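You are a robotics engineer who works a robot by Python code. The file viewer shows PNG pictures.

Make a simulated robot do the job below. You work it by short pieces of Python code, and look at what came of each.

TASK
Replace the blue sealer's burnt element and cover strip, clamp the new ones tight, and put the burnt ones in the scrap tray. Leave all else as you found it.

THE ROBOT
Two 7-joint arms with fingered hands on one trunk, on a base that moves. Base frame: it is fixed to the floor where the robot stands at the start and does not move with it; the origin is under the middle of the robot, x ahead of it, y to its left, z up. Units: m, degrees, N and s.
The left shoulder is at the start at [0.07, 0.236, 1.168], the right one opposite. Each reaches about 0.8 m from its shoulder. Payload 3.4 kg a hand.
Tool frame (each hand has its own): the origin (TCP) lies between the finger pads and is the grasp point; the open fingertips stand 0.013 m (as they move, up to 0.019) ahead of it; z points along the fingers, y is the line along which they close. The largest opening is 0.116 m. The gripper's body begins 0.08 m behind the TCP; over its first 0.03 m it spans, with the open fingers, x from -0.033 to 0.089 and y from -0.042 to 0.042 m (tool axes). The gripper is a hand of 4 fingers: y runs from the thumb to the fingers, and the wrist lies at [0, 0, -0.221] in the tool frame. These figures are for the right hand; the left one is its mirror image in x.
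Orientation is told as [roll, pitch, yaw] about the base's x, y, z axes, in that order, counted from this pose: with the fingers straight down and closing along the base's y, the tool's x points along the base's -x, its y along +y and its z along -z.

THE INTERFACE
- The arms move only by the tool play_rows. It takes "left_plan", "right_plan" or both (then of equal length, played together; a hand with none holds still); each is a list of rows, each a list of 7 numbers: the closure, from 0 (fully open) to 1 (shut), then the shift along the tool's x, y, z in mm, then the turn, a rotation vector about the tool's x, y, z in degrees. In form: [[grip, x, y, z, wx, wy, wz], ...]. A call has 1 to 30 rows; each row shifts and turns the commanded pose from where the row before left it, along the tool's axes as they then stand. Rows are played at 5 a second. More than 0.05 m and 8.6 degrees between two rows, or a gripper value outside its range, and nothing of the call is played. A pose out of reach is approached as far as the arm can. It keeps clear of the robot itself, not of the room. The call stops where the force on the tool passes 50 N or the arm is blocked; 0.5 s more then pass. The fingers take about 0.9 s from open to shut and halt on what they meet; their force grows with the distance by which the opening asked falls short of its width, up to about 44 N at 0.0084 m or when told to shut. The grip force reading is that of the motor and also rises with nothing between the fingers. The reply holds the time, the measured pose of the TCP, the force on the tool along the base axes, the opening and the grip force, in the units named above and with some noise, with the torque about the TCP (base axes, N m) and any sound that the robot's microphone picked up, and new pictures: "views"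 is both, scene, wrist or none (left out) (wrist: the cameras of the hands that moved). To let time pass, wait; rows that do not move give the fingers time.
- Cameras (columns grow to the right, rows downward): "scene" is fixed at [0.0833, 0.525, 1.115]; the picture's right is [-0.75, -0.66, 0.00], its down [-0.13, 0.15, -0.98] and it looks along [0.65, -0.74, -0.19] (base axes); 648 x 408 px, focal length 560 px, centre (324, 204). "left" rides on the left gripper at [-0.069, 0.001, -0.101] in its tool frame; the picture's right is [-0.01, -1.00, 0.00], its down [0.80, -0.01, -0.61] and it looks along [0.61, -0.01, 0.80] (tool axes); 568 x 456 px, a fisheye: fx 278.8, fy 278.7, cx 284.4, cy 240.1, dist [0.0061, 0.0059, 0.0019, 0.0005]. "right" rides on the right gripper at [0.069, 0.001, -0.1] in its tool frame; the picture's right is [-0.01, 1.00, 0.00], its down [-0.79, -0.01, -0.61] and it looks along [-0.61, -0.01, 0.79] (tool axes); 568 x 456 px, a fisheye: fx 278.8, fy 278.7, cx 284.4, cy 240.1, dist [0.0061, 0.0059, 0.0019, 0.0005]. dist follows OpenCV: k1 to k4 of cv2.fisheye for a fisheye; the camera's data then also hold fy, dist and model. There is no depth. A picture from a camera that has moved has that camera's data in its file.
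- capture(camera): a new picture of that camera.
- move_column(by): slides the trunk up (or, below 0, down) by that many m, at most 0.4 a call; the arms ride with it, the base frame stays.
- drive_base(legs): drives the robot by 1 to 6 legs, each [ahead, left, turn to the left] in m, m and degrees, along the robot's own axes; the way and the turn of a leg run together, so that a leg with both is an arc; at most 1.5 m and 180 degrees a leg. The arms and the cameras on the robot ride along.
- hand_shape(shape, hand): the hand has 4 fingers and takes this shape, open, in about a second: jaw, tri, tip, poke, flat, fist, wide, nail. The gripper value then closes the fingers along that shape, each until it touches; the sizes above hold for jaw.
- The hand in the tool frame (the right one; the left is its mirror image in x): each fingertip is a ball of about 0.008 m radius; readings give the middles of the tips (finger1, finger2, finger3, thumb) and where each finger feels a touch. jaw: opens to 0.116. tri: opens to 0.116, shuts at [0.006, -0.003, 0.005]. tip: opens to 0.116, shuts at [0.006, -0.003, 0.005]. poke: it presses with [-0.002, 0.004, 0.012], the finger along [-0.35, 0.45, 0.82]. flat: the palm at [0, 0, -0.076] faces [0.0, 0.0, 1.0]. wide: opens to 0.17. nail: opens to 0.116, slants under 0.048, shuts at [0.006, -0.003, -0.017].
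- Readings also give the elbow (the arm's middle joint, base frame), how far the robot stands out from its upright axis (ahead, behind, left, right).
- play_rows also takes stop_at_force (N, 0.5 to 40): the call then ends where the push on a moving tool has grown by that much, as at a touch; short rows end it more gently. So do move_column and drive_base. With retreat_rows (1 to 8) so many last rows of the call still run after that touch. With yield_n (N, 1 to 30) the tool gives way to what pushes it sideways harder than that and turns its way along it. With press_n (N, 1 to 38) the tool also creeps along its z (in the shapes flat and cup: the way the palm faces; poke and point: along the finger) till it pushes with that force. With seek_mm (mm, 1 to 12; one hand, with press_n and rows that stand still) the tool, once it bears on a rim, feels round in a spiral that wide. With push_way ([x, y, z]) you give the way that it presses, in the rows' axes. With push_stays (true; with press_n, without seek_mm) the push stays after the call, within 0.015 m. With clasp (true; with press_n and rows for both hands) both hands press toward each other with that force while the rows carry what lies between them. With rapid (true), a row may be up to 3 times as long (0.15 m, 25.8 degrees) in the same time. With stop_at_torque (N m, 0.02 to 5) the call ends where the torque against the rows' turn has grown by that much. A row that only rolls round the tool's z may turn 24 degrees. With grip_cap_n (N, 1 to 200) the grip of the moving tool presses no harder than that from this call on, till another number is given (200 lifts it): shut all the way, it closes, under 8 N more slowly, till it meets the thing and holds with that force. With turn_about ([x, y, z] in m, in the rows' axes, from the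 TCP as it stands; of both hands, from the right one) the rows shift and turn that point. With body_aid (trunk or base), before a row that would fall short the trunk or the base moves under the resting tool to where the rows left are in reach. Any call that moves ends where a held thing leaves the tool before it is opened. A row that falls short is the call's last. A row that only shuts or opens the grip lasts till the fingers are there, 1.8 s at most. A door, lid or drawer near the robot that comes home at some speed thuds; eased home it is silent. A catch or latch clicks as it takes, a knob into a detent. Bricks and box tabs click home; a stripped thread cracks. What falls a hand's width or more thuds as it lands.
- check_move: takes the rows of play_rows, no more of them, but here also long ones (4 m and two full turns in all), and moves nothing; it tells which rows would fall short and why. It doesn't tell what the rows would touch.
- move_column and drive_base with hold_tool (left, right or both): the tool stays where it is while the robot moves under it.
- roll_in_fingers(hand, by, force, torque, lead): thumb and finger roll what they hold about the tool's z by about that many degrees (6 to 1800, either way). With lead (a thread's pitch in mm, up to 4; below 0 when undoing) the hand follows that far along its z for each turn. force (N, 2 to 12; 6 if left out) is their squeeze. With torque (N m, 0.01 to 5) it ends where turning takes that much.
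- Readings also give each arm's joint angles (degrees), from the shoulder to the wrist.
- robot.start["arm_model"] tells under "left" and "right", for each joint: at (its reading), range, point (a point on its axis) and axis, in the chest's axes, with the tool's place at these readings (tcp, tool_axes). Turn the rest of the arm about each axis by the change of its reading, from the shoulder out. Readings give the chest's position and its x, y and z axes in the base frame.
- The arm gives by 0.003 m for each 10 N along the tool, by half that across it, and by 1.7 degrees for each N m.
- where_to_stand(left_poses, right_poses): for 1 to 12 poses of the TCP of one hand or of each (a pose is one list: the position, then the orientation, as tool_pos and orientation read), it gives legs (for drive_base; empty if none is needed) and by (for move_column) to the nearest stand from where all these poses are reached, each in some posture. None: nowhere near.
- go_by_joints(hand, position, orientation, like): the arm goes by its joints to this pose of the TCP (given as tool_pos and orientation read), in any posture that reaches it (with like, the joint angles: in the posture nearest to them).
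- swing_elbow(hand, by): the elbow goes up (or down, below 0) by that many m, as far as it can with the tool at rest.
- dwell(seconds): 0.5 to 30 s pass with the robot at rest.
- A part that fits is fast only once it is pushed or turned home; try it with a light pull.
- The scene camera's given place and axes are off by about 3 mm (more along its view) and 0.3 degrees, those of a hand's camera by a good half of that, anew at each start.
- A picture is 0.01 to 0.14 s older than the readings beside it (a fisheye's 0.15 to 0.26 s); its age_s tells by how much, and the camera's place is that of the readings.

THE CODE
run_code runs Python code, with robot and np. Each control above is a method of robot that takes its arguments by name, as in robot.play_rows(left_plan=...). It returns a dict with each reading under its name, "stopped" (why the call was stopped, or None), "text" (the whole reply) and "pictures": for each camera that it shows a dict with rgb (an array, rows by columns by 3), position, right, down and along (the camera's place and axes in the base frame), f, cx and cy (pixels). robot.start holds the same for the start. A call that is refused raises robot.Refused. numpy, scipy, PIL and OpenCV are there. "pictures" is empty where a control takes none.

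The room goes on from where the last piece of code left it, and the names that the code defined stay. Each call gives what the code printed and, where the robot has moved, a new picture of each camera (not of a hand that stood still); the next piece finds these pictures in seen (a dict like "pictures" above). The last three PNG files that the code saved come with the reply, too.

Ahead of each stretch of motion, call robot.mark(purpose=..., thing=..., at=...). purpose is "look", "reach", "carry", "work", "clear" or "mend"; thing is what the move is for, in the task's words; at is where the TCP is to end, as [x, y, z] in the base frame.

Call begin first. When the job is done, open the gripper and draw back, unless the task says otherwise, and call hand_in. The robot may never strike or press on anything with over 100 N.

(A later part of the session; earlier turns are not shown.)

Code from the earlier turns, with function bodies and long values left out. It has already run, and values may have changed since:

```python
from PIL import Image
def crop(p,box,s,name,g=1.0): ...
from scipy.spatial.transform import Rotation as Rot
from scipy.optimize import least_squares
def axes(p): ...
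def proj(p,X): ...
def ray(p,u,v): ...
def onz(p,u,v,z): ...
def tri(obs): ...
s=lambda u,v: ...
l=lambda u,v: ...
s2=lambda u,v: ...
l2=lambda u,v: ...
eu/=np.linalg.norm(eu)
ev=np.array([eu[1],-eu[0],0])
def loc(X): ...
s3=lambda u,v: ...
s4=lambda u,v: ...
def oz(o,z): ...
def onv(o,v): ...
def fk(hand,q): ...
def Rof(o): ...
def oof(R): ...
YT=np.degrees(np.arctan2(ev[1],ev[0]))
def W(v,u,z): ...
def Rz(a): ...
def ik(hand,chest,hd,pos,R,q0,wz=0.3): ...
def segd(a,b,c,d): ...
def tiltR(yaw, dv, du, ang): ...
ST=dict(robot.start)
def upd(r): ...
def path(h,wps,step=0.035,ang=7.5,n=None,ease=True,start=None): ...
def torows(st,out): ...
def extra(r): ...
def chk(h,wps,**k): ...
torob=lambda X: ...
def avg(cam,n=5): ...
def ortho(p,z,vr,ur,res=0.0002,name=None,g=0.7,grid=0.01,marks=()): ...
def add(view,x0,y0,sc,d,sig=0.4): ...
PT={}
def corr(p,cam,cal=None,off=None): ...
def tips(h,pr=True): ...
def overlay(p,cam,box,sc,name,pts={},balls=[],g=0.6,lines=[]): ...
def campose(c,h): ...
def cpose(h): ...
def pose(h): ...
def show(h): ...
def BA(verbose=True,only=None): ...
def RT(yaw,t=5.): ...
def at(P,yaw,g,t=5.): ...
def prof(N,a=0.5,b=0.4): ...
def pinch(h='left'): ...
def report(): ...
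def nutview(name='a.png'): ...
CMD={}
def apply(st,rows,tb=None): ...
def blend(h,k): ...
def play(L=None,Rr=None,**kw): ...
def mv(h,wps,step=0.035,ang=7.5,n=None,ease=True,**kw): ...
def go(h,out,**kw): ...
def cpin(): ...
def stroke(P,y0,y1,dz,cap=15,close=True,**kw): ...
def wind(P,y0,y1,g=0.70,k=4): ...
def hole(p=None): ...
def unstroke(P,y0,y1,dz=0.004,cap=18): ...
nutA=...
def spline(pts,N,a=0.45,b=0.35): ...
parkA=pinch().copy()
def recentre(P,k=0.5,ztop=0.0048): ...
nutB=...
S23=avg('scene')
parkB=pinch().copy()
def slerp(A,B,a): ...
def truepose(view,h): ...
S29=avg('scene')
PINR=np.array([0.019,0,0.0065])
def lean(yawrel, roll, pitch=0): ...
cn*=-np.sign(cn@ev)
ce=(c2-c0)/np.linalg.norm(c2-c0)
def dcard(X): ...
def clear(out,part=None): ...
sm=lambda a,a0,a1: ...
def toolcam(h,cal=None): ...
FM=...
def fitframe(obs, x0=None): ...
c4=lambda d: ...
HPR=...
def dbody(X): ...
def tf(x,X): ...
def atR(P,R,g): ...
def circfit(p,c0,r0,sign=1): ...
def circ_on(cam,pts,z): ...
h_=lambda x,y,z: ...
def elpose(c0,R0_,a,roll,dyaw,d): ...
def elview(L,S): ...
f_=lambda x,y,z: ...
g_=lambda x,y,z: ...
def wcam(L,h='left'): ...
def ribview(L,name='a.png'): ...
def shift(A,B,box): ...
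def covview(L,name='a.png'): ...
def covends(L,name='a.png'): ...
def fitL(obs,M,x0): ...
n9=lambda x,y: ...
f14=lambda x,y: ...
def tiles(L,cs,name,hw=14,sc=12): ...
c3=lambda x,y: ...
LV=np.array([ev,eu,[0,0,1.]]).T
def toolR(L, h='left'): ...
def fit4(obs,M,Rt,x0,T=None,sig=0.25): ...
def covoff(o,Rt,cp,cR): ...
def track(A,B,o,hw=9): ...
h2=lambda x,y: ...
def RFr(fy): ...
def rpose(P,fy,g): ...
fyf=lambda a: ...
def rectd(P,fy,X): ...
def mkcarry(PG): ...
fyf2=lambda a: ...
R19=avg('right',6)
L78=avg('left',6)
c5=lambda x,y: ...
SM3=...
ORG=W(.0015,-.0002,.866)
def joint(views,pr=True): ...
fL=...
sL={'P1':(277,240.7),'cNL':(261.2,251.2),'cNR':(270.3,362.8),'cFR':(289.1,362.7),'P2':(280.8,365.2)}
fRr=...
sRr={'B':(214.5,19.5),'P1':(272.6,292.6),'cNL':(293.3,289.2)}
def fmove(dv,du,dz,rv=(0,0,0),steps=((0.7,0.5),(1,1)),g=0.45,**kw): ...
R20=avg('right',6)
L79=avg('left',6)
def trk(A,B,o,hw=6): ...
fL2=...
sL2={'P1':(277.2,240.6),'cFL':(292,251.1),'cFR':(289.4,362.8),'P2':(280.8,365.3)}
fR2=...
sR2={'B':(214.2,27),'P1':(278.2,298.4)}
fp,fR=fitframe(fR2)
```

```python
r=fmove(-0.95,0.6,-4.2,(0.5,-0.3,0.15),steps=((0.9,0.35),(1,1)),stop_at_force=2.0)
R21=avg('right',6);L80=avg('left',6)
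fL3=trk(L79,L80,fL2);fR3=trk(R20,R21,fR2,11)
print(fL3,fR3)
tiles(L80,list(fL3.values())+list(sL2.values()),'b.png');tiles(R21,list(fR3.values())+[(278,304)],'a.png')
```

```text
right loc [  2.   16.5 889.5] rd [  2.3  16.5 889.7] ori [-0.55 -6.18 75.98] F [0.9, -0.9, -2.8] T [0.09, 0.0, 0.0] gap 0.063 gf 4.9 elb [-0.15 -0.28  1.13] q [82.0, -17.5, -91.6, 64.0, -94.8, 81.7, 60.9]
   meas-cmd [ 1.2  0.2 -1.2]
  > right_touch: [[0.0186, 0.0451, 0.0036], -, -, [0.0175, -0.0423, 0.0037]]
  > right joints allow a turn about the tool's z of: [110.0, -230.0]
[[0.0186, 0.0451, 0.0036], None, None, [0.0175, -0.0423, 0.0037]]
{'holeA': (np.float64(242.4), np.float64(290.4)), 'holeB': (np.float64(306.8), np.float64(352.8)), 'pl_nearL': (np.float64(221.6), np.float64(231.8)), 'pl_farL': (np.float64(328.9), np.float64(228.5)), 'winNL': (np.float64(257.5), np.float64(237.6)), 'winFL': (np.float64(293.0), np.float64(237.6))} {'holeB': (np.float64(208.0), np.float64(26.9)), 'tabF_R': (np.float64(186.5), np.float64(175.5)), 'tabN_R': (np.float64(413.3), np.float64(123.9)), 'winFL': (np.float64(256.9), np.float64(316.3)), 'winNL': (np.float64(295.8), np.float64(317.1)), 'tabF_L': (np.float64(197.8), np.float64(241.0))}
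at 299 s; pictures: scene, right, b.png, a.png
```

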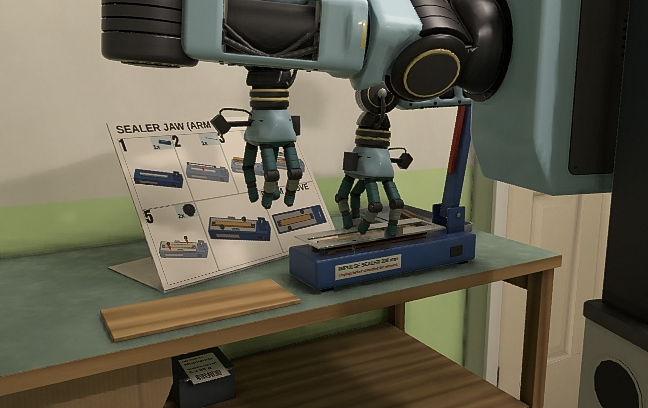

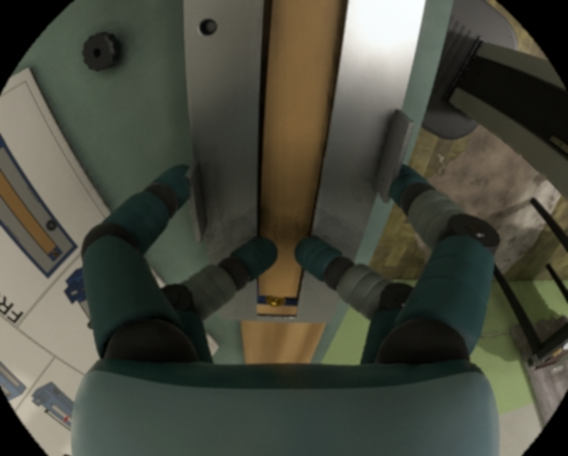

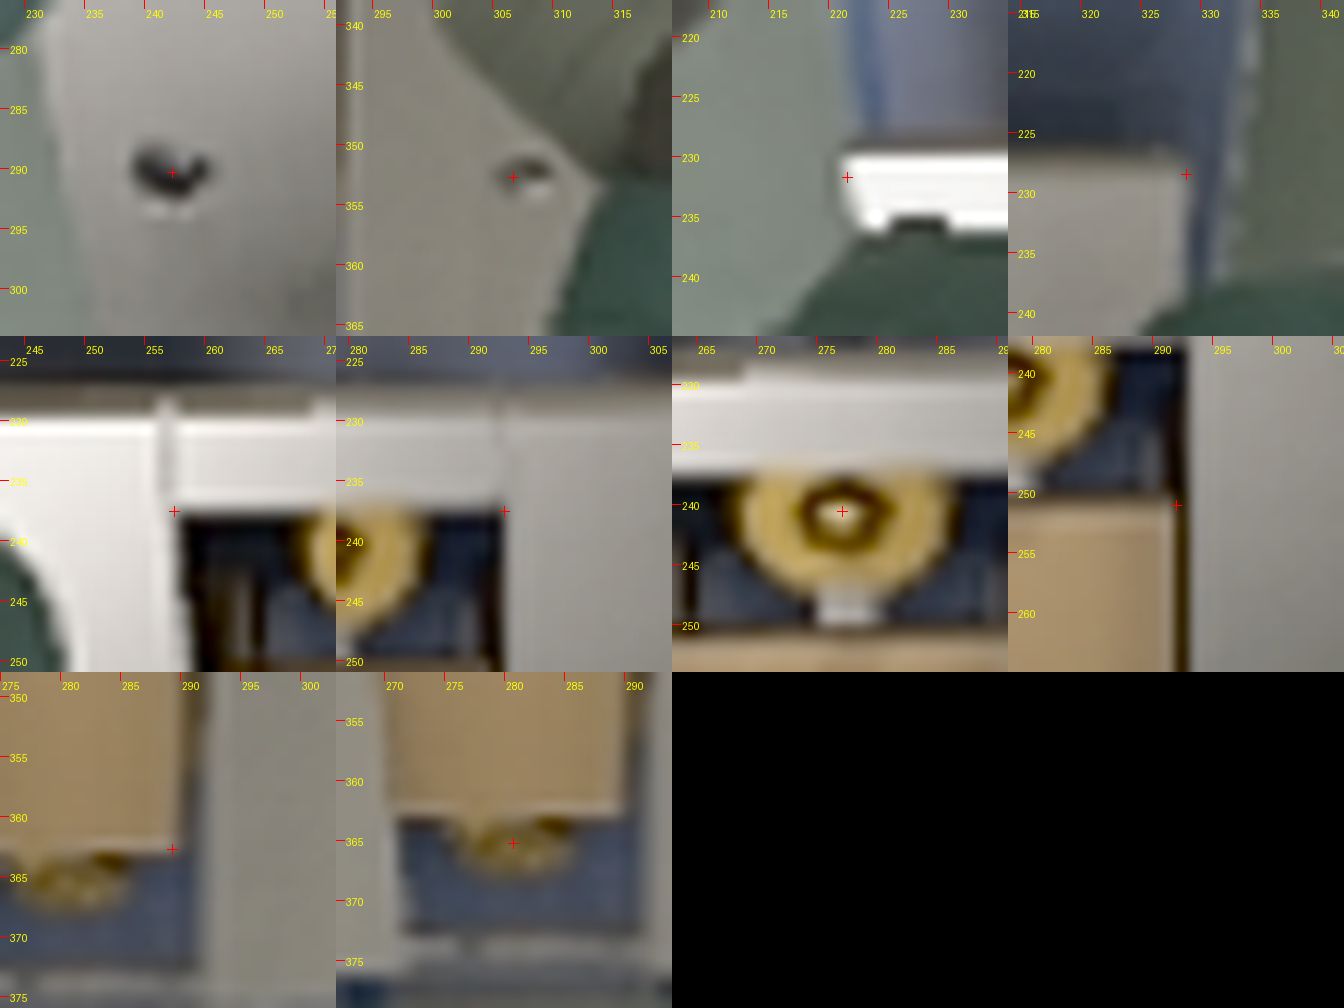

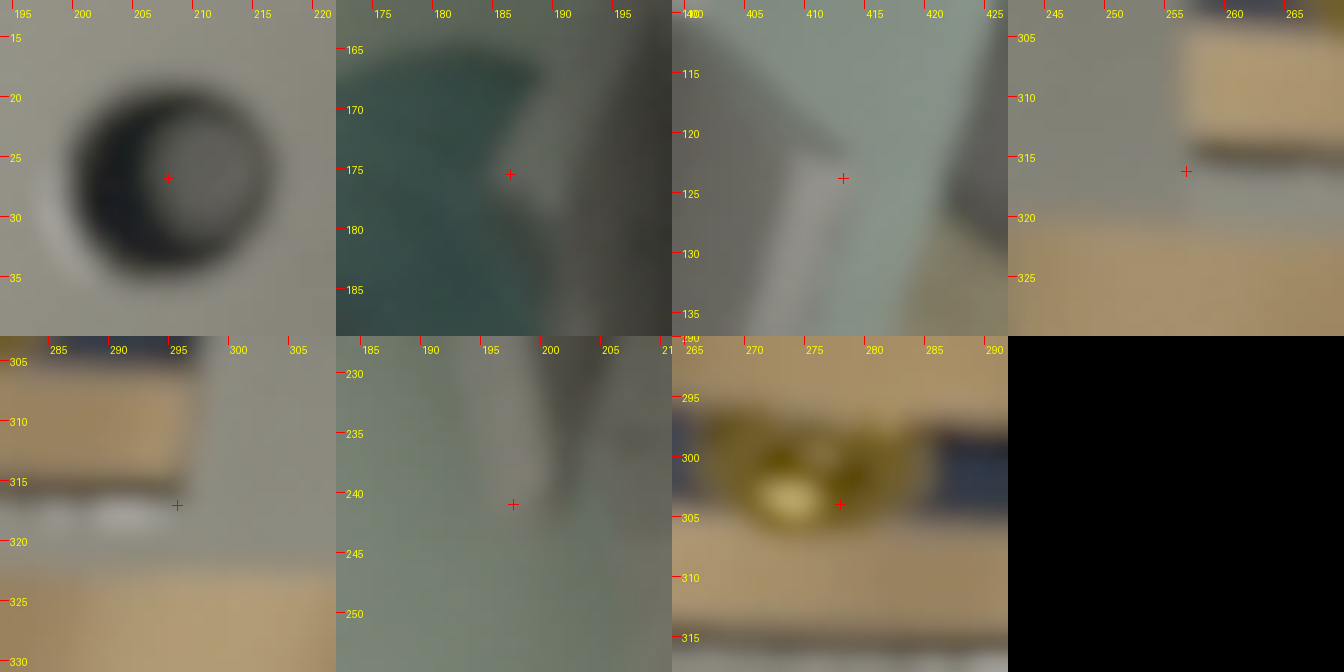

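```python
fL3={'holeA':(242.3,290.4),'holeB':(307.5,352.7),'pl_nearL':(221.2,229.9),'pl_farL':(329,228.6),'winNL':(257.7,237.7),'winFL':(293.0,237.6)}
fR3={'holeB':(208.2,27.2),'tabF_R':(186.8,175.5),'tabN_R':(411.2,123.4),'winFL':(257,315.5),'winNL':(296,316.7),'tabF_L':(198,241)}
sR3={'B':(211,26.8),'P1':(275.9,300.8)}
x=joint([('left',L80,fL3,sL2),('right',R21,fR3,sR3)])
print(ST['right_contact_force'],ST['right_mean force'])
```

```text
frame [ 0.15 -0.44  8.91] rot [-0.16  0.72  0.61] sd [0.23 0.26 0.46] [0.21 0.38 0.13] rms 0.74
holeA [-0.58 -0.6   2.18]
holeB [ 0.88 -0.28  1.64]
window at 0.1015 [-0.48 -0.45  5.63]
window at -0.1015 [ 1.68 -0.44  6.18]
[-0.1  0.3 -0.3 -0.5  0.4  0.5 -0.1 -0.5  0.   0.1 -0.  -0.6 -0.1  0.   0.2  0.4  0.2  0.3 -0.4  0.   0.1 -0.5 -0.1 -0.1  0.4 -0.1 -0.2 -0.3  0.2  0.3  0.2
 -0.5  0.2 -0.5 -1.1  0.6  0.4  0.5  0.3  0.4 -0.3 -0.4 -0.2  0.   0.1 -0.4 -0.4 -0.7]
[0.9, -0.9, -2.8] [-0.01, 0.58, -0.05]
at 299 s; pictures: none, as the robot has not moved
```

```python
r=fmove(-0.3,0.3,-6.5,(0,-0.3,-0.7),steps=((1,0.2),(1,0.55),(1,1)),stop_at_force=2.5)
R22=avg('right',6);L81=avg('left',6);S81=avg('scene',4)
crop(L81,(205,200,365,390),6,'b.png',0.6)
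crop(S81,(280,190,460,275),7,'c.png',0.7)
crop(R22,(170,0,430,340),3,'a.png',0.6)
```

```text
right loc [  2.5  16.9 883.6] rd [  0.8  17.  882.9] ori [-1.14 -6.2  75.39] F [0.1, -0.4, -2.9] T [0.06, -0.01, -0.02] gap 0.0671 gf 6.9 elb [-0.15 -0.28  1.13] q [81.5, -17.2, -92.3, 64.8, -95.6, 80.5, 62.2]
   meas-cmd [ 1.8  0.3 -0.5]
  > right_touch: [[0.0199, 0.0447, 0.0032], -, -, [0.018, -0.0417, 0.0042]]
  > right joints allow a turn about the tool's z of: [110.0, -230.0]
[[0.0199, 0.0447, 0.0032], None, None, [0.018, -0.0417, 0.0042]]
at 300 s; pictures: scene, right, b.png, c.png, a.png
```

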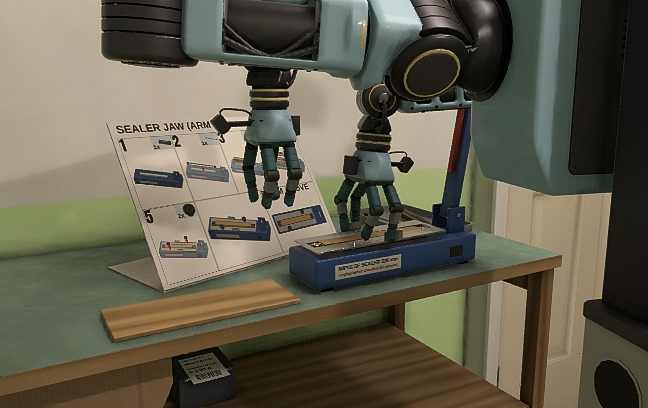

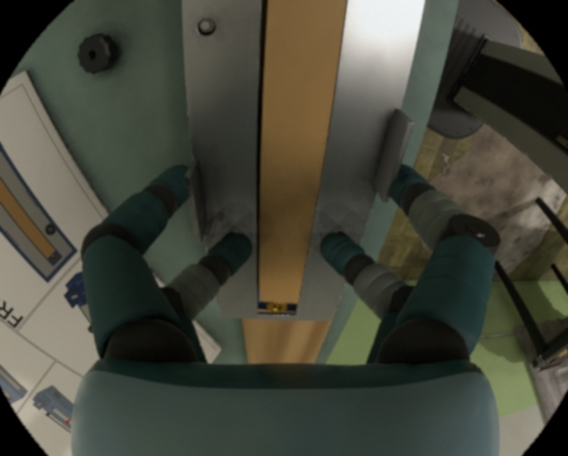

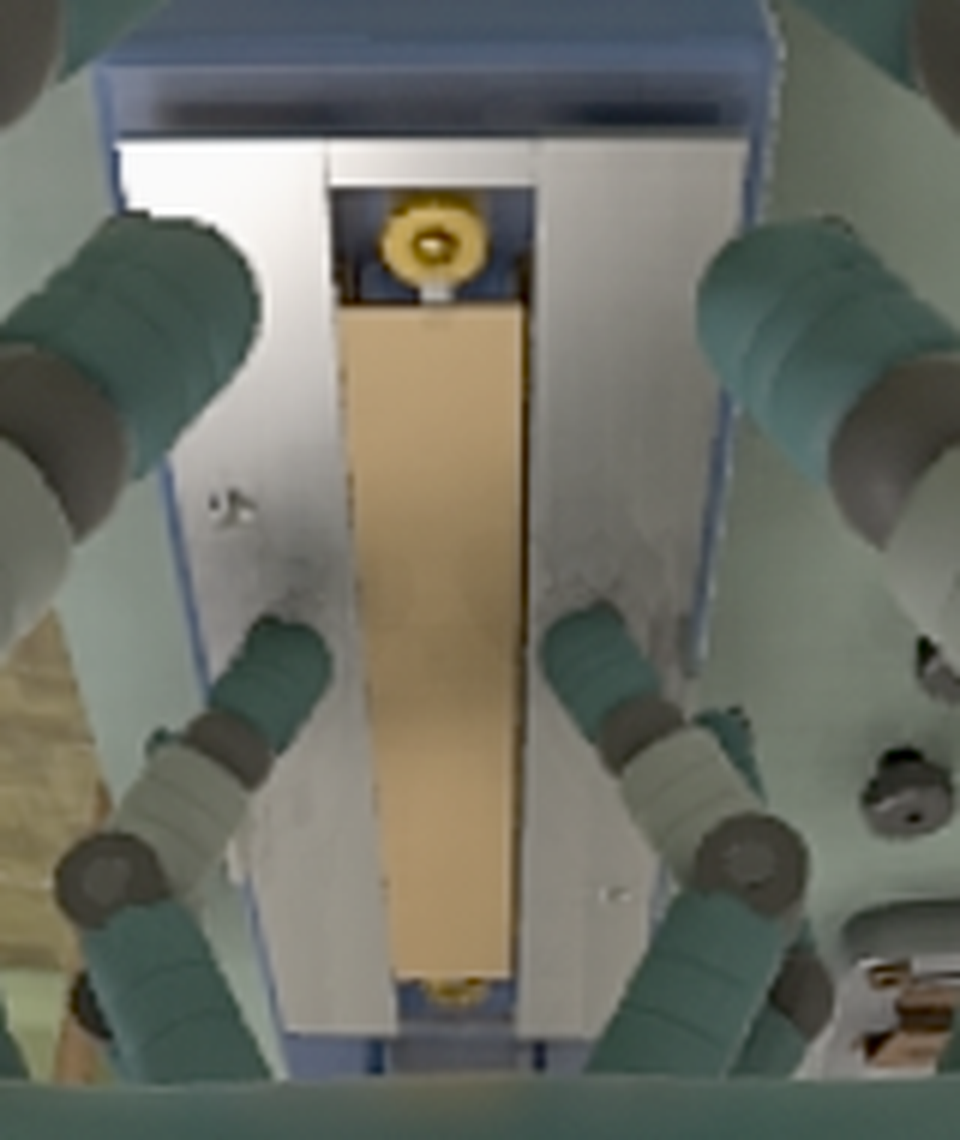

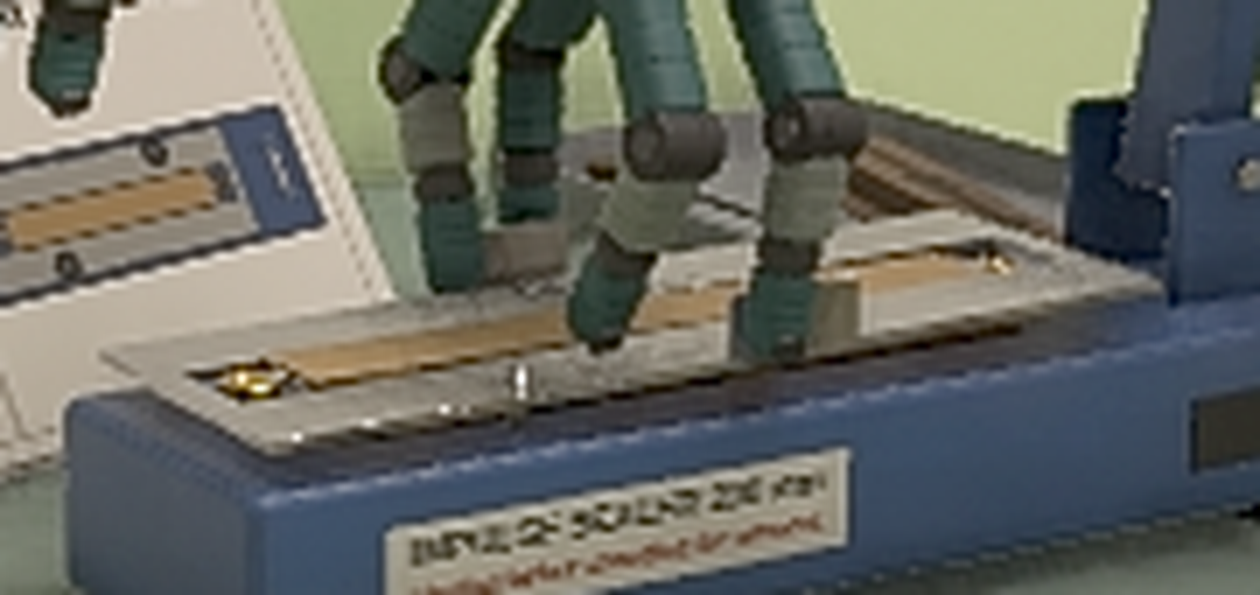

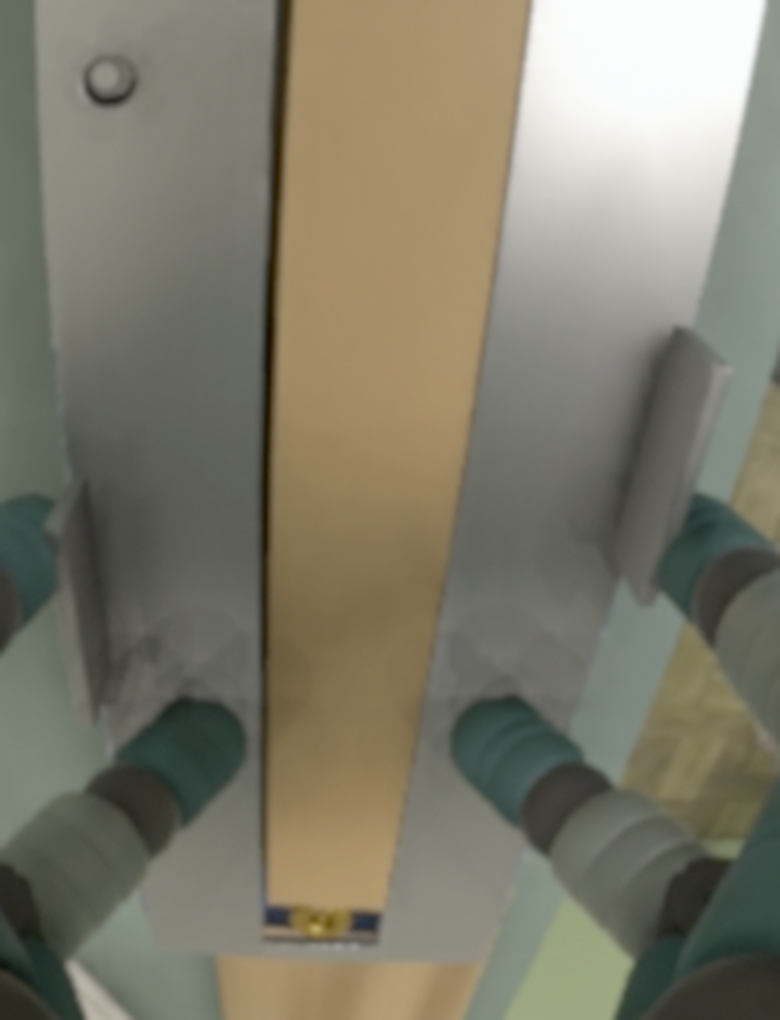

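```python
r=fmove(-0.2,0,-10.0,(0,0,0),steps=((1,0.3),(1,0.6),(1,0.8),(1,0.92),(1,1)),stop_at_force=3.5)
R23=avg('right',6);L82=avg('left',6);S82=avg('scene',4)
crop(L82,(205,200,365,390),6,'b.png',0.6)
crop(S82,(280,190,460,275),7,'c.png',0.7)
```

```text
right loc [  0.7  16.5 875. ] rd [  1.5  18.  875. ] ori [-1.1  -6.21 75.33] F [0.9, -0.8, -2.3] T [0.0, -0.02, -0.06] gap 0.06 gf 19.6 elb [-0.15 -0.28  1.12] q [80.8, -17.3, -93.0, 64.5, -96.0, 79.8, 62.2]
   meas-cmd [ 0.3 -0.1  0.9]
STOPPED stopped in row 5 (right hand): the force on the tool changed by as much as was asked; the commanded pose now lies on the row's line, as far along as the tool got
  > right_touch: [[0.0187, 0.0455, 0.0049], [-0.0142, 0.013, 0.0093], [-0.0221, -0.0143, 0.0087], [0.0173, -0.042, 0.0038]]
  > right joints allow a turn about the tool's z of: [110.0, -230.0]
  > stopped in row 5 (right hand): the force on the tool changed by as much as was asked; the commanded pose now lies on the row's line, as far along as the tool got
[[0.0187, 0.0455, 0.0049], [-0.0142, 0.013, 0.0093], [-0.0221, -0.0143, 0.0087], [0.0173, -0.042, 0.0038]]
at 302 s; pictures: scene, right, b.png, c.png
```

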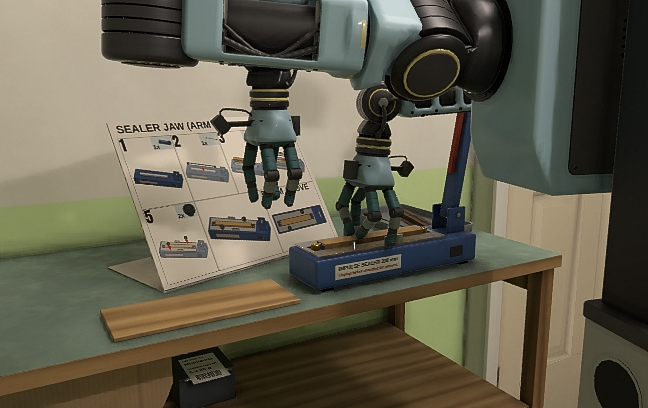

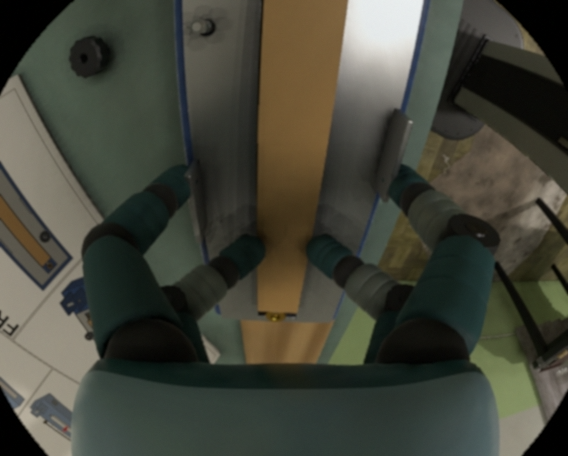

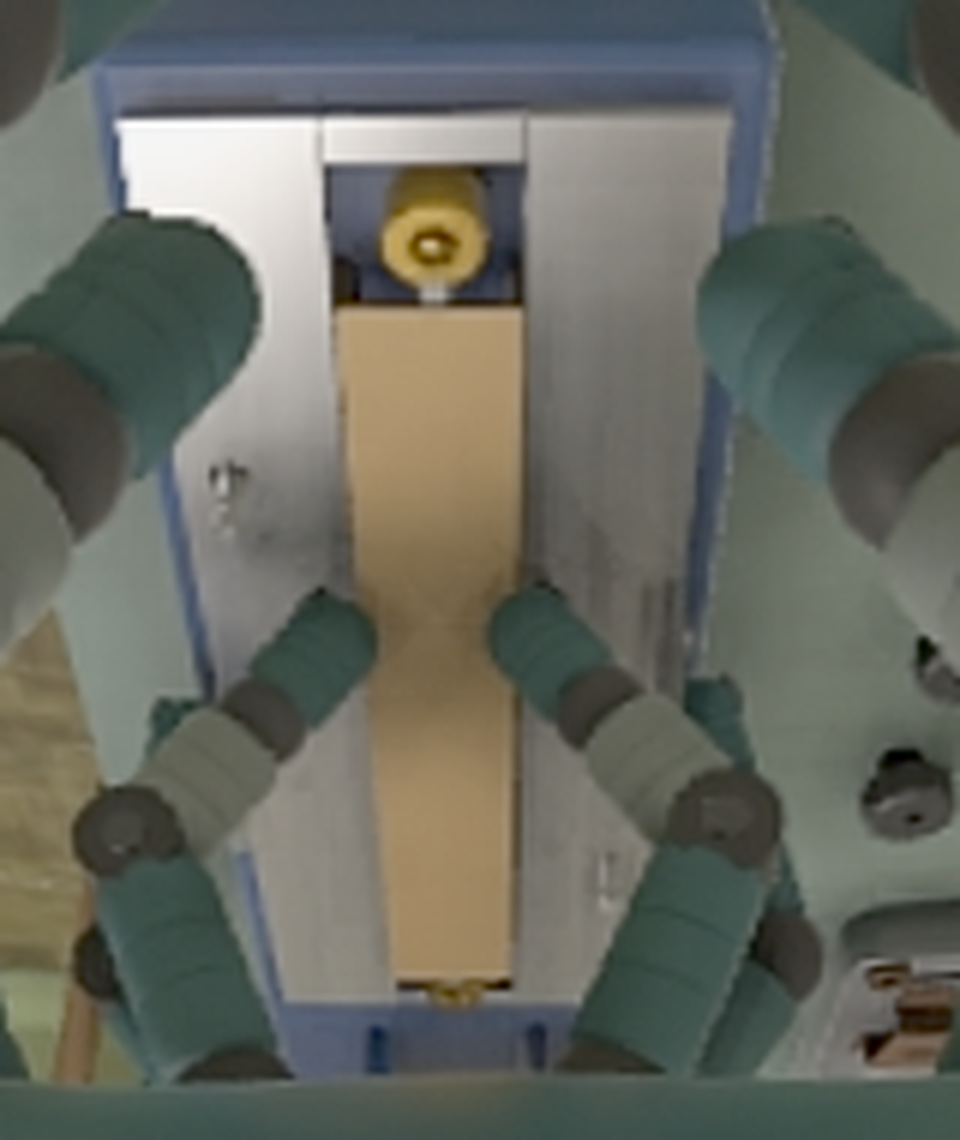

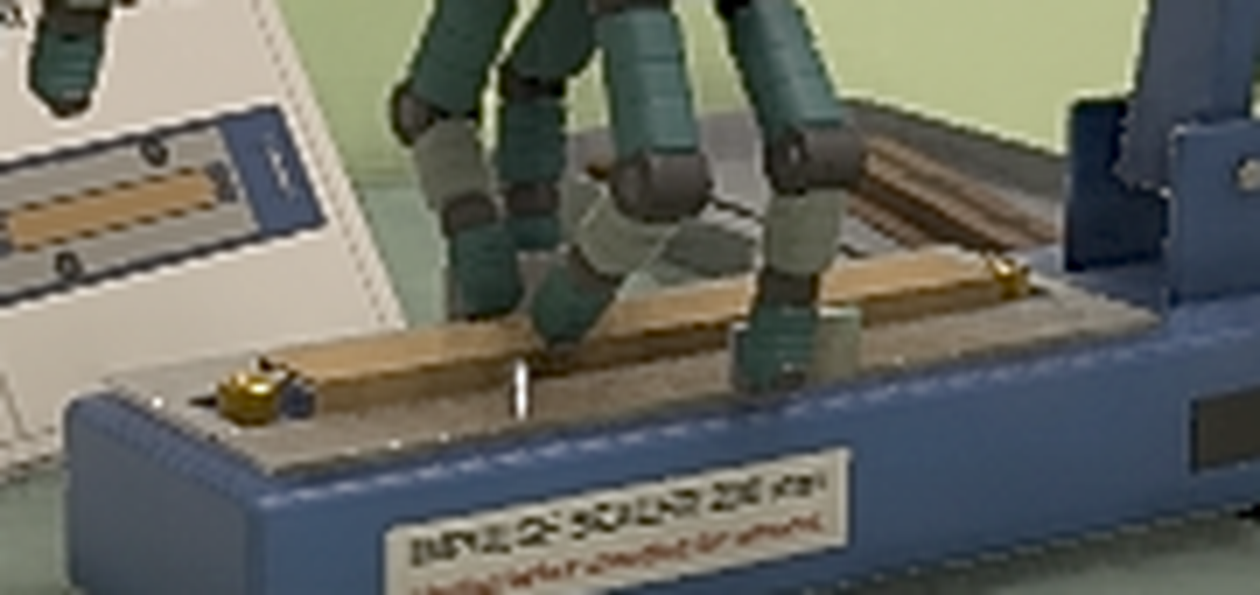

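```python
p0,R0_=CMD['right']
tg=W(-.175,-.225,.945);Rt=Rof([0,0,YT+135])
pp,f=spline([p0+[0,0,.012],p0+[0,0,.065],W(-.08,.03,.945),W(-.20,-.03,.945),tg],12,0.5,0.35)
out=[(p0,R0_,0.2),(p0+[0,0,.001],R0_,0.14),(p0+[0,0,.004],R0_,0.14),(p0+[0,0,.012],R0_,0.14)]+[(q,slerp(R0_,Rt,sm(a,0.2,1.0)),0.14) for q,a in zip(pp,f)]
for p_,R_,g in out[3:]:
    H_=[p_+R_@np.array(h) for h in HPR];print((1000*loc(p_)).round(0),'hand-arm %.3f'%min(segd(x,x,W(0,-.17,.86),W(0,-.21,1.2)) for x in H_),end='; ')
rows=torows(CMD['right'],out);print(np.linalg.norm(np.array(rows)[:,1:4],axis=1).max(),np.linalg.norm(np.array(rows)[:,4:],axis=1).max())
print(robot.check_move(right_plan=rows)['text'][:300])
```

```text
[  1.  17. 888.] hand-arm 0.089; [ -3.  17. 904.] hand-arm 0.092; [-28.  16. 926.] hand-arm 0.095; [-60.   9. 936.] hand-arm 0.095; [-91.  -5. 940.] hand-arm 0.097; [-118.  -25.  943.] hand-arm 0.100; [-141.  -50.  944.] hand-arm 0.101; [-158.  -80.  945.] hand-arm 0.100; [-170. -112.  945.] hand-arm 0.099; [-176. -145.  945.] hand-arm 0.100; [-178. -179.  945.] hand-arm 0.103; [-176. -213.  945.] hand-arm 0.097; [-175. -225.  945.] hand-arm 0.096; 34.0554245260283 6.868049606337514
every row is in reach
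right fingertips at the last pose, as now bent (base frame): [[0.36, -0.428, 0.941], [0.377, -0.379, 0.945], [0.402, -0.367, 0.944], [0.446, -0.388, 0.941]]
at 302 s; pictures: scene
```

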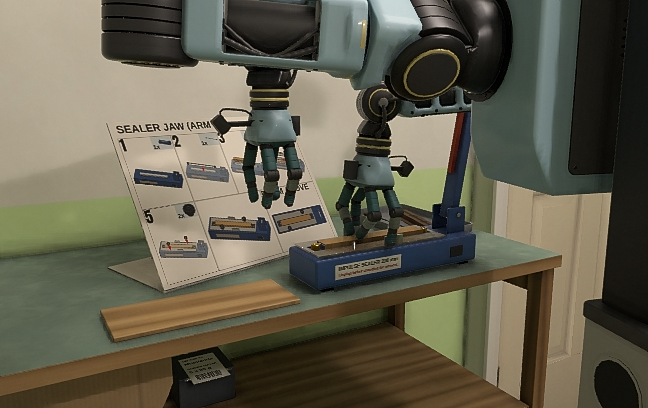

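```python
tg=W(-.172,-.150,.942);Rt=Rof([0,-3,YT+95])
pp,f=spline([p0+[0,0,.012],p0+[0,0,.062],W(-.08,.025,.942),W(-.18,-.03,.942),tg],10,0.5,0.35)
out=[(p0,R0_,0.2),(p0+[0,0,.001],R0_,0.14),(p0+[0,0,.004],R0_,0.14),(p0+[0,0,.012],R0_,0.14)]+[(q,slerp(R0_,Rt,a),0.14) for q,a in zip(pp,f)]
print(min(segd(x,x,W(0,-.17,.86),W(0,-.21,1.2)) for p_,R_,g in out for x in [p_+R_@np.array(h) for h in HPR]))
print(robot.check_move(right_plan=torows(CMD['right'],out))['text'][:60])
robot.mark(purpose="clear",thing="clamp frame",at=[float(x) for x in tg])
r=go('right',out)
R24=avg('right',6);L83=avg('left',6);S83=avg('scene',6)
crop(L83,(205,200,385,390),6,'b.png',0.6)
ims=[crop(S_,(290,205,460,270),7,'c.png',0.7) for S_ in (S83,S29,S23)]
im=Image.new('RGB',(ims[0].width,3*ims[0].height))
for k,i in enumerate(ims): im.paste(i,(0,k*i.height))
im.save('c.png')
crop(R24,(0,20,220,320),4,'a.png',0.6)
```

```text
0.08721581706237487
every row is in reach
right fingertips at the last pose, as 
right loc [-175.  -149.3  940.1] rd [-175.4 -149.3  941.2] ori [-0.06 -3.18 74.99] F [-0.2, 0.2, -0.6] T [0.0, -0.01, 0.0] gap 0.0981 gf 0.0 elb [-0.19 -0.47  1.15] q [87.1, 23.9, -88.5, 132.7, -91.8, 88.8, 89.1]
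   meas-cmd [-3.   0.7 -1.9]
  > right joints allow a turn about the tool's z of: [80.0, -260.0]
at 306 s; pictures: scene, right, b.png, c.png, a.png
```

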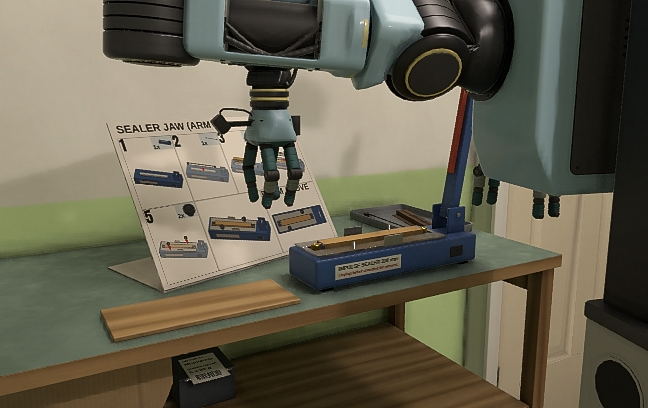

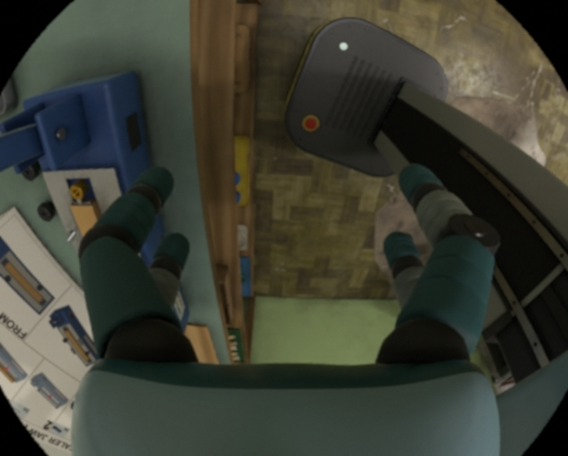

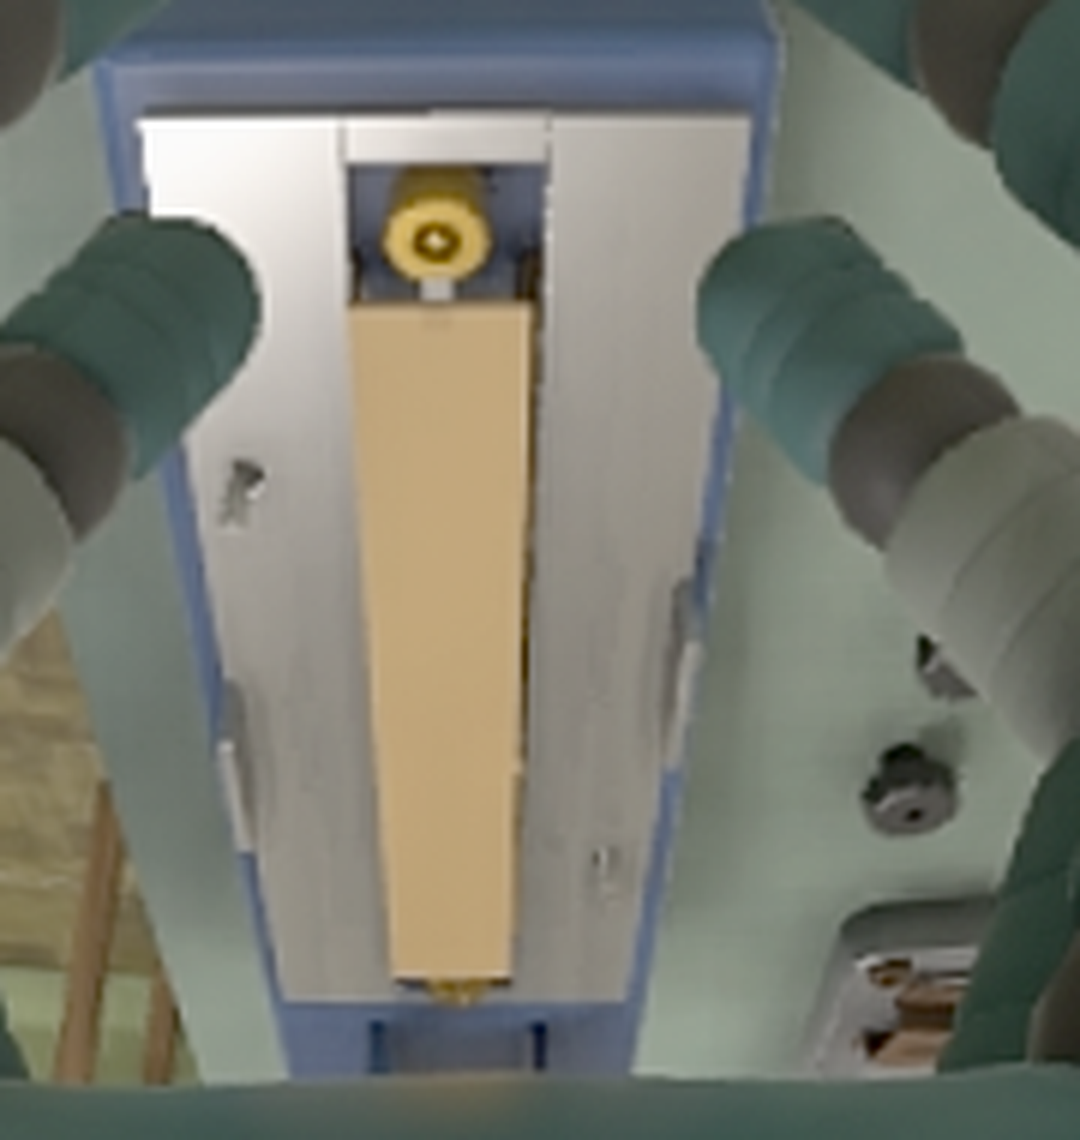

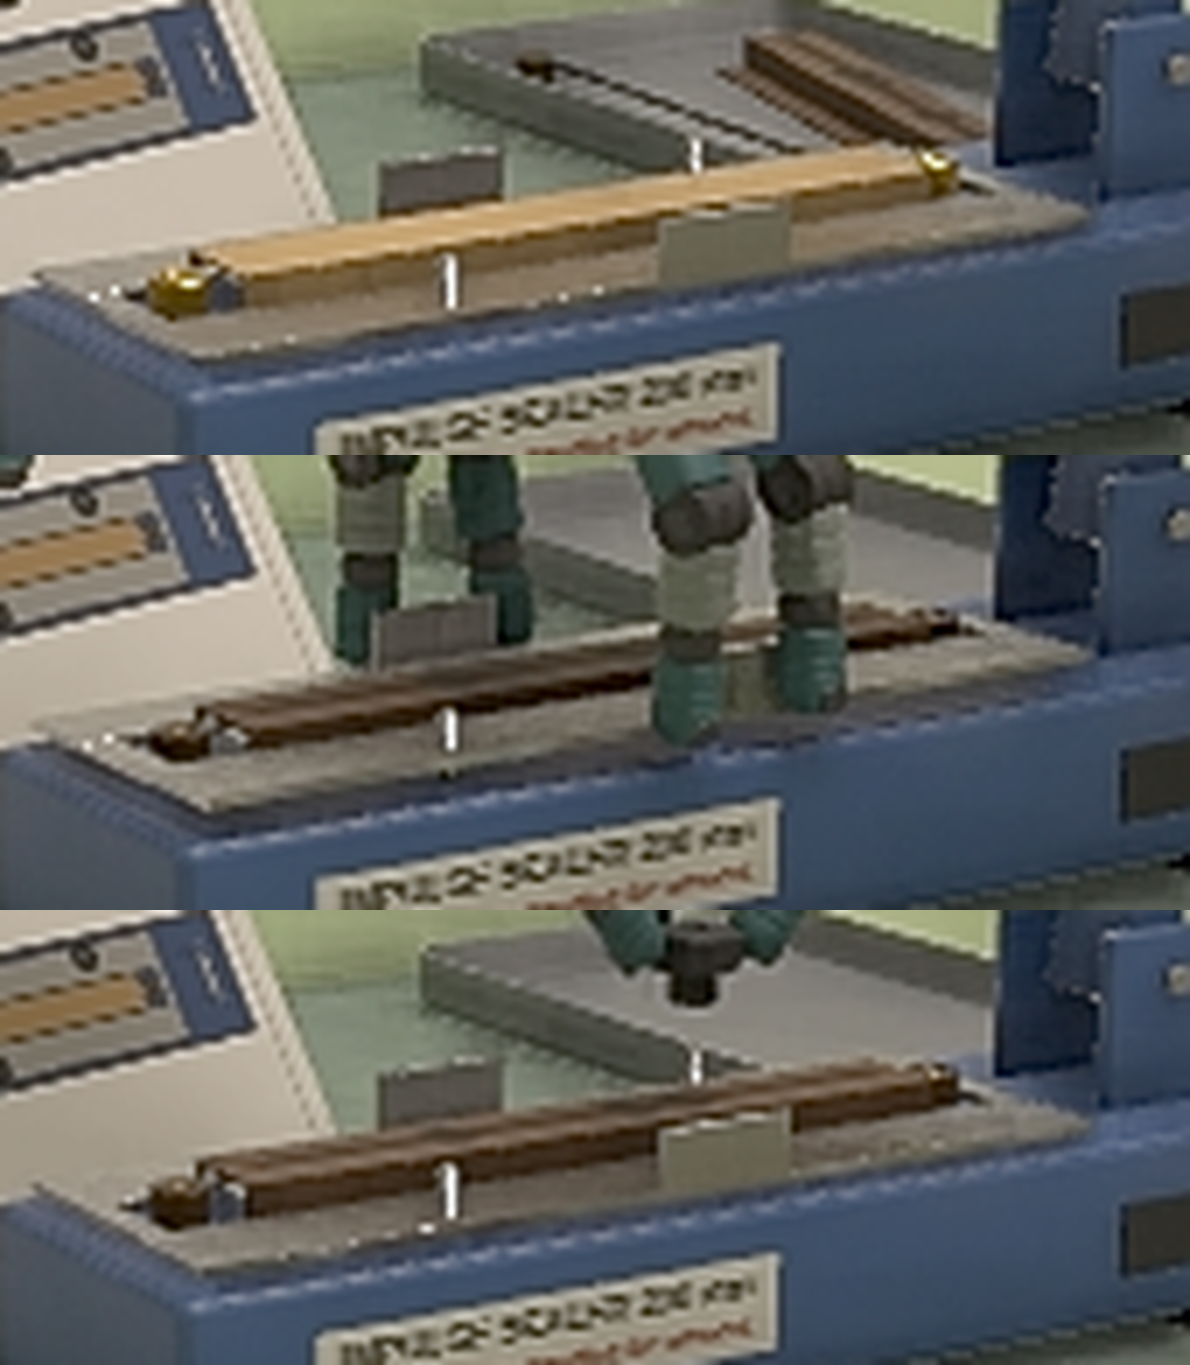

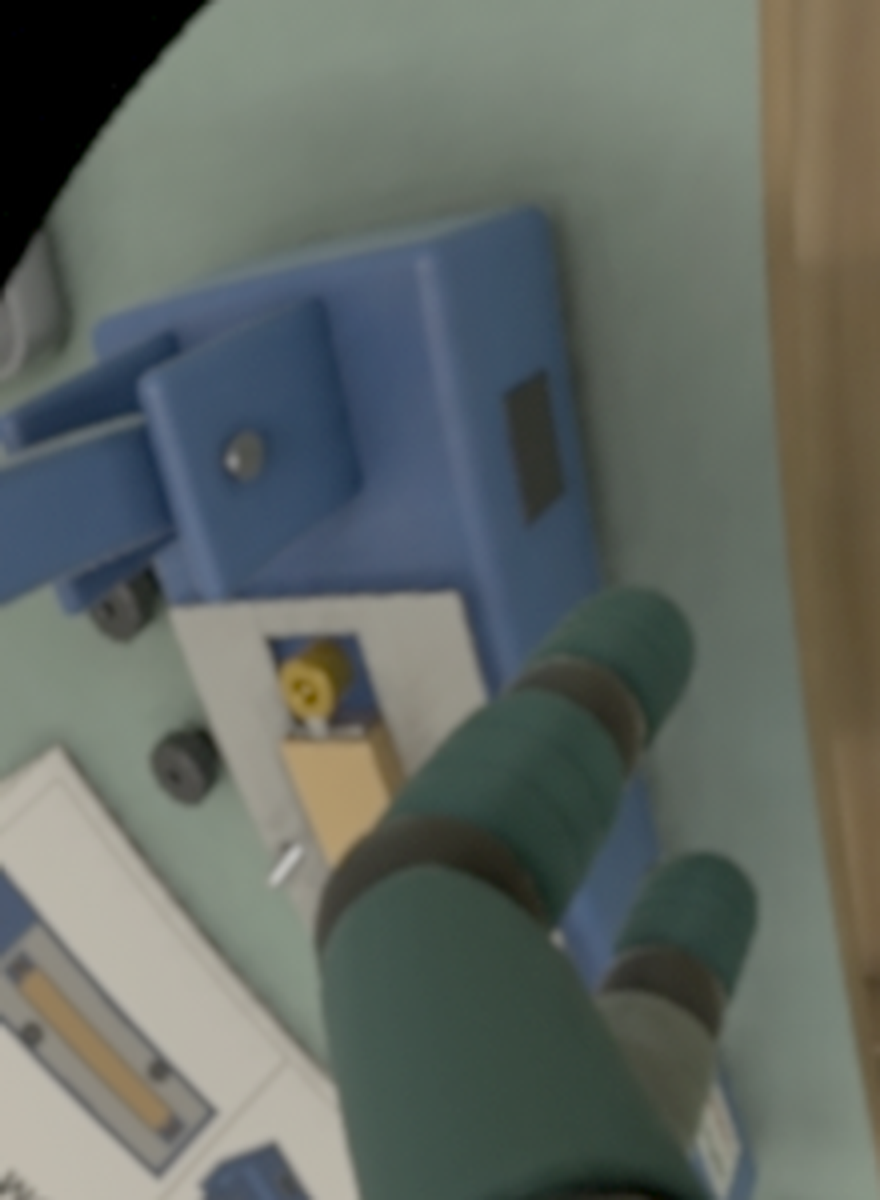

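```python
print((1000*loc(parkA)).round(1),(1000*loc(parkB)).round(1),(1000*loc(nutA)).round(1),(1000*loc(nutB)).round(1))
qL=corr(L83,'left');qR=corr(R24,'right')
print('B from left',(1000*loc(onz(qL,205+912/6,200+815/6,.8205))).round(1),'from right',(1000*loc(onz(qR,110/4,20+611/4,.8205))).round(1),'A from right',(1000*loc(onz(qR,174/4,20+770/4,.8205))).round(1))
P0_=cpin();R0_=CMD['left'][1]
PB=parkB.copy();PB[2]=.836
pp,f=spline([P0_,W(.05,.06,.96),W(.115,-.09,.95),PB+[0,0,.07],PB],13,0.4,0.35)
out=[atR(q,slerp(R0_,RT(110,5),min(1,1.25*a)),0.66) for q,a in zip(pp,f)]
clear(out)
print(robot.check_move(left_plan=torows(CMD['left'],out))['text'][:200])
```

```text
[125.  -51.1 815.9] [ 121.3 -111.2  817.4] [-33.8  61.6 880.3] [ 35.4 -59.5 881.2]
B from left [ 120.3 -105.6  820.5] from right [ 115.2 -115.6  820.5] A from right [116.2 -59.4 820.5]
[ 10. 177. 956.] hand-arm 0.319 part-arm 0.319 card 0.000 fore 0.385 reach 0.304 low 0.946
[ 22. 144. 958.] hand-arm 0.284 part-arm 0.284 card 0.000 fore 0.359 reach 0.313 low 0.947
[ 34. 112. 959.] hand-arm 0.250 part-arm 0.250 card 0.000 fore 0.332 reach 0.324 low 0.948
[ 47.  80. 959.] hand-arm 0.217 part-arm 0.217 card 0.000 fore 0.304 reach 0.339 low 0.947
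[ 60.  48. 957.] hand-arm 0.185 part-arm 0.185 card 0.000 fore 0.276 reach 0.356 low 0.946
[ 73.  17. 955.] hand-arm 0.153 part-arm 0.153 card 0.000 fore 0.250 reach 0.376 low 0.943
[ 86. -15. 951.] hand-arm 0.125 part-arm 0.125 card 0.020 fore 0.225 reach 0.397 low 0.939
[ 99. -45. 944.] hand-arm 0.103 part-arm 0.103 card 0.019 fore 0.202 reach 0.419 low 0.932
[112. -74. 933.] hand-arm 0.094 part-arm 0.094 card 0.032 fore 0.181 reach 0.441 low 0.921
[ 124. -101.  916.] hand-arm 0.089 part-arm 0.089 card 0.058 fore 0.162 reach 0.463 low 0.903
[ 131. -119.  888.] hand-arm 0.077 part-arm 0.077 card 0.075 fore 0.148 reach 0.481 low 0.875
[ 133. -125.  855.] hand-arm 0.073 part-arm 0.073 card 0.080 fore 0.140 reach 0.491 low 0.842
[ 133. -125.  843.] hand-arm 0.072 part-arm 0.072 card 0.080 fore 0.139 reach 0.494 low 0.830
every row is in reach
left fingertips at the last pose, as now bent (base frame): [[0.689, -0.397, 0.836], [0.702, -0.433, 0.839], [0.751, -0.415, 0.839], [0.738, -0.38, 0.836]]
at 306 s; pictures: scene
```

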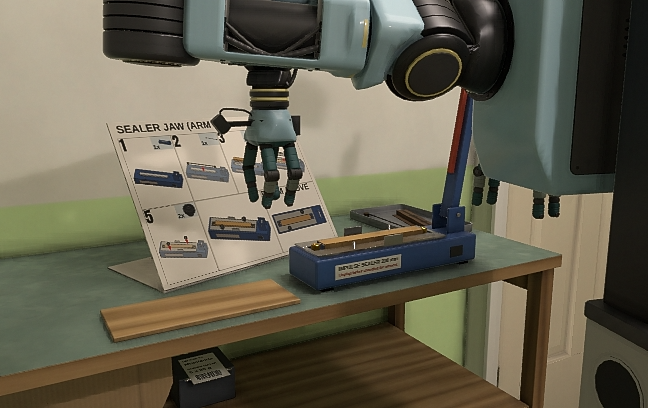

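```python
print([ (n_,np.round(globals()[n_],3)) for n_ in ['c0','c1','c2','c4','ce','cn'] if isinstance(globals()[n_],np.ndarray)])
print({k:(1000*loc(v)).round(0).tolist() for k,v in PT.items() if 'card' in k.lower()})
```

```text
[('c0', array([ 0.653, -0.21 ,  0.883])), ('c1', array([ 0.962, -0.364,  1.065])), ('c2', array([0.83 , 0.054, 0.802])), ('ce', array([0.051, 0.999, 0.   ])), ('cn', array([-0.863,  0.044,  0.503]))]
{}
at 306 s; pictures: none, as the robot has not moved
```

```python
CARD0=W(.200,-.055,.802);CE=ce.copy();CN=cn.copy()
def dcard(X):
    a=(X-CARD0)@CE;return np.hypot(max(0,(X-CARD0)@CN),max(0,-a))
clear(out)
```

```text
[ 10. 177. 956.] hand-arm 0.319 part-arm 0.319 card 0.134 fore 0.385 reach 0.304 low 0.946
[ 22. 144. 958.] hand-arm 0.284 part-arm 0.284 card 0.135 fore 0.359 reach 0.313 low 0.947
[ 34. 112. 959.] hand-arm 0.250 part-arm 0.250 card 0.135 fore 0.332 reach 0.324 low 0.948
[ 47.  80. 959.] hand-arm 0.217 part-arm 0.217 card 0.135 fore 0.304 reach 0.339 low 0.947
[ 60.  48. 957.] hand-arm 0.185 part-arm 0.185 card 0.133 fore 0.276 reach 0.356 low 0.946
[ 73.  17. 955.] hand-arm 0.153 part-arm 0.153 card 0.127 fore 0.250 reach 0.376 low 0.943
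[ 86. -15. 951.] hand-arm 0.125 part-arm 0.125 card 0.120 fore 0.225 reach 0.397 low 0.939
[ 99. -45. 944.] hand-arm 0.103 part-arm 0.103 card 0.112 fore 0.202 reach 0.419 low 0.932
[112. -74. 933.] hand-arm 0.094 part-arm 0.094 card 0.103 fore 0.181 reach 0.441 low 0.921
[ 124. -101.  916.] hand-arm 0.089 part-arm 0.089 card 0.097 fore 0.162 reach 0.463 low 0.903
[ 131. -119.  888.] hand-arm 0.077 part-arm 0.077 card 0.094 fore 0.148 reach 0.481 low 0.875
[ 133. -125.  855.] hand-arm 0.073 part-arm 0.073 card 0.077 fore 0.140 reach 0.491 low 0.842
[ 133. -125.  843.] hand-arm 0.072 part-arm 0.072 card 0.071 fore 0.139 reach 0.494 low 0.830
at 306 s; pictures: none, as the robot has not moved
```

```python
robot.mark(purpose="reach",thing="thumb nut",at=[float(x) for x in at(parkB,110,0)[0]])
r=go('left',out);report()
L84=avg('left',5)
t,w=tips('left',False)
overlay(L84,'left',(215,110,355,240),7,'a.png',{'pin':pinch(),'below':np.r_[pinch()[:2],.8208]},w,g=0.5)
```

```text
left loc [ 132.1 -126.7  840.4] rd [ 131.  -127.8  840.7] ori [ -0.23   4.93 109.64] F [0.6, -0.2, -0.6] T [0.0, 0.01, -0.02] gap 0.0395 gf 0.0 elb [-0.04  0.15  1.06] q [64.7, 21.4, -70.4, 75.5, -116.8, 88.3, 103.7]
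   meas-cmd [-1.  -1.2 -2.3]
  > left joints allow a turn about the tool's z of: [280.0, -70.0]
pinch [ 120.3 -112.4  833.7] F(v,u,z) [ 0.6  0.  -0.6] Tz about pinch -0.011 clock 309.3
at 309 s; pictures: scene, left, a.png
```

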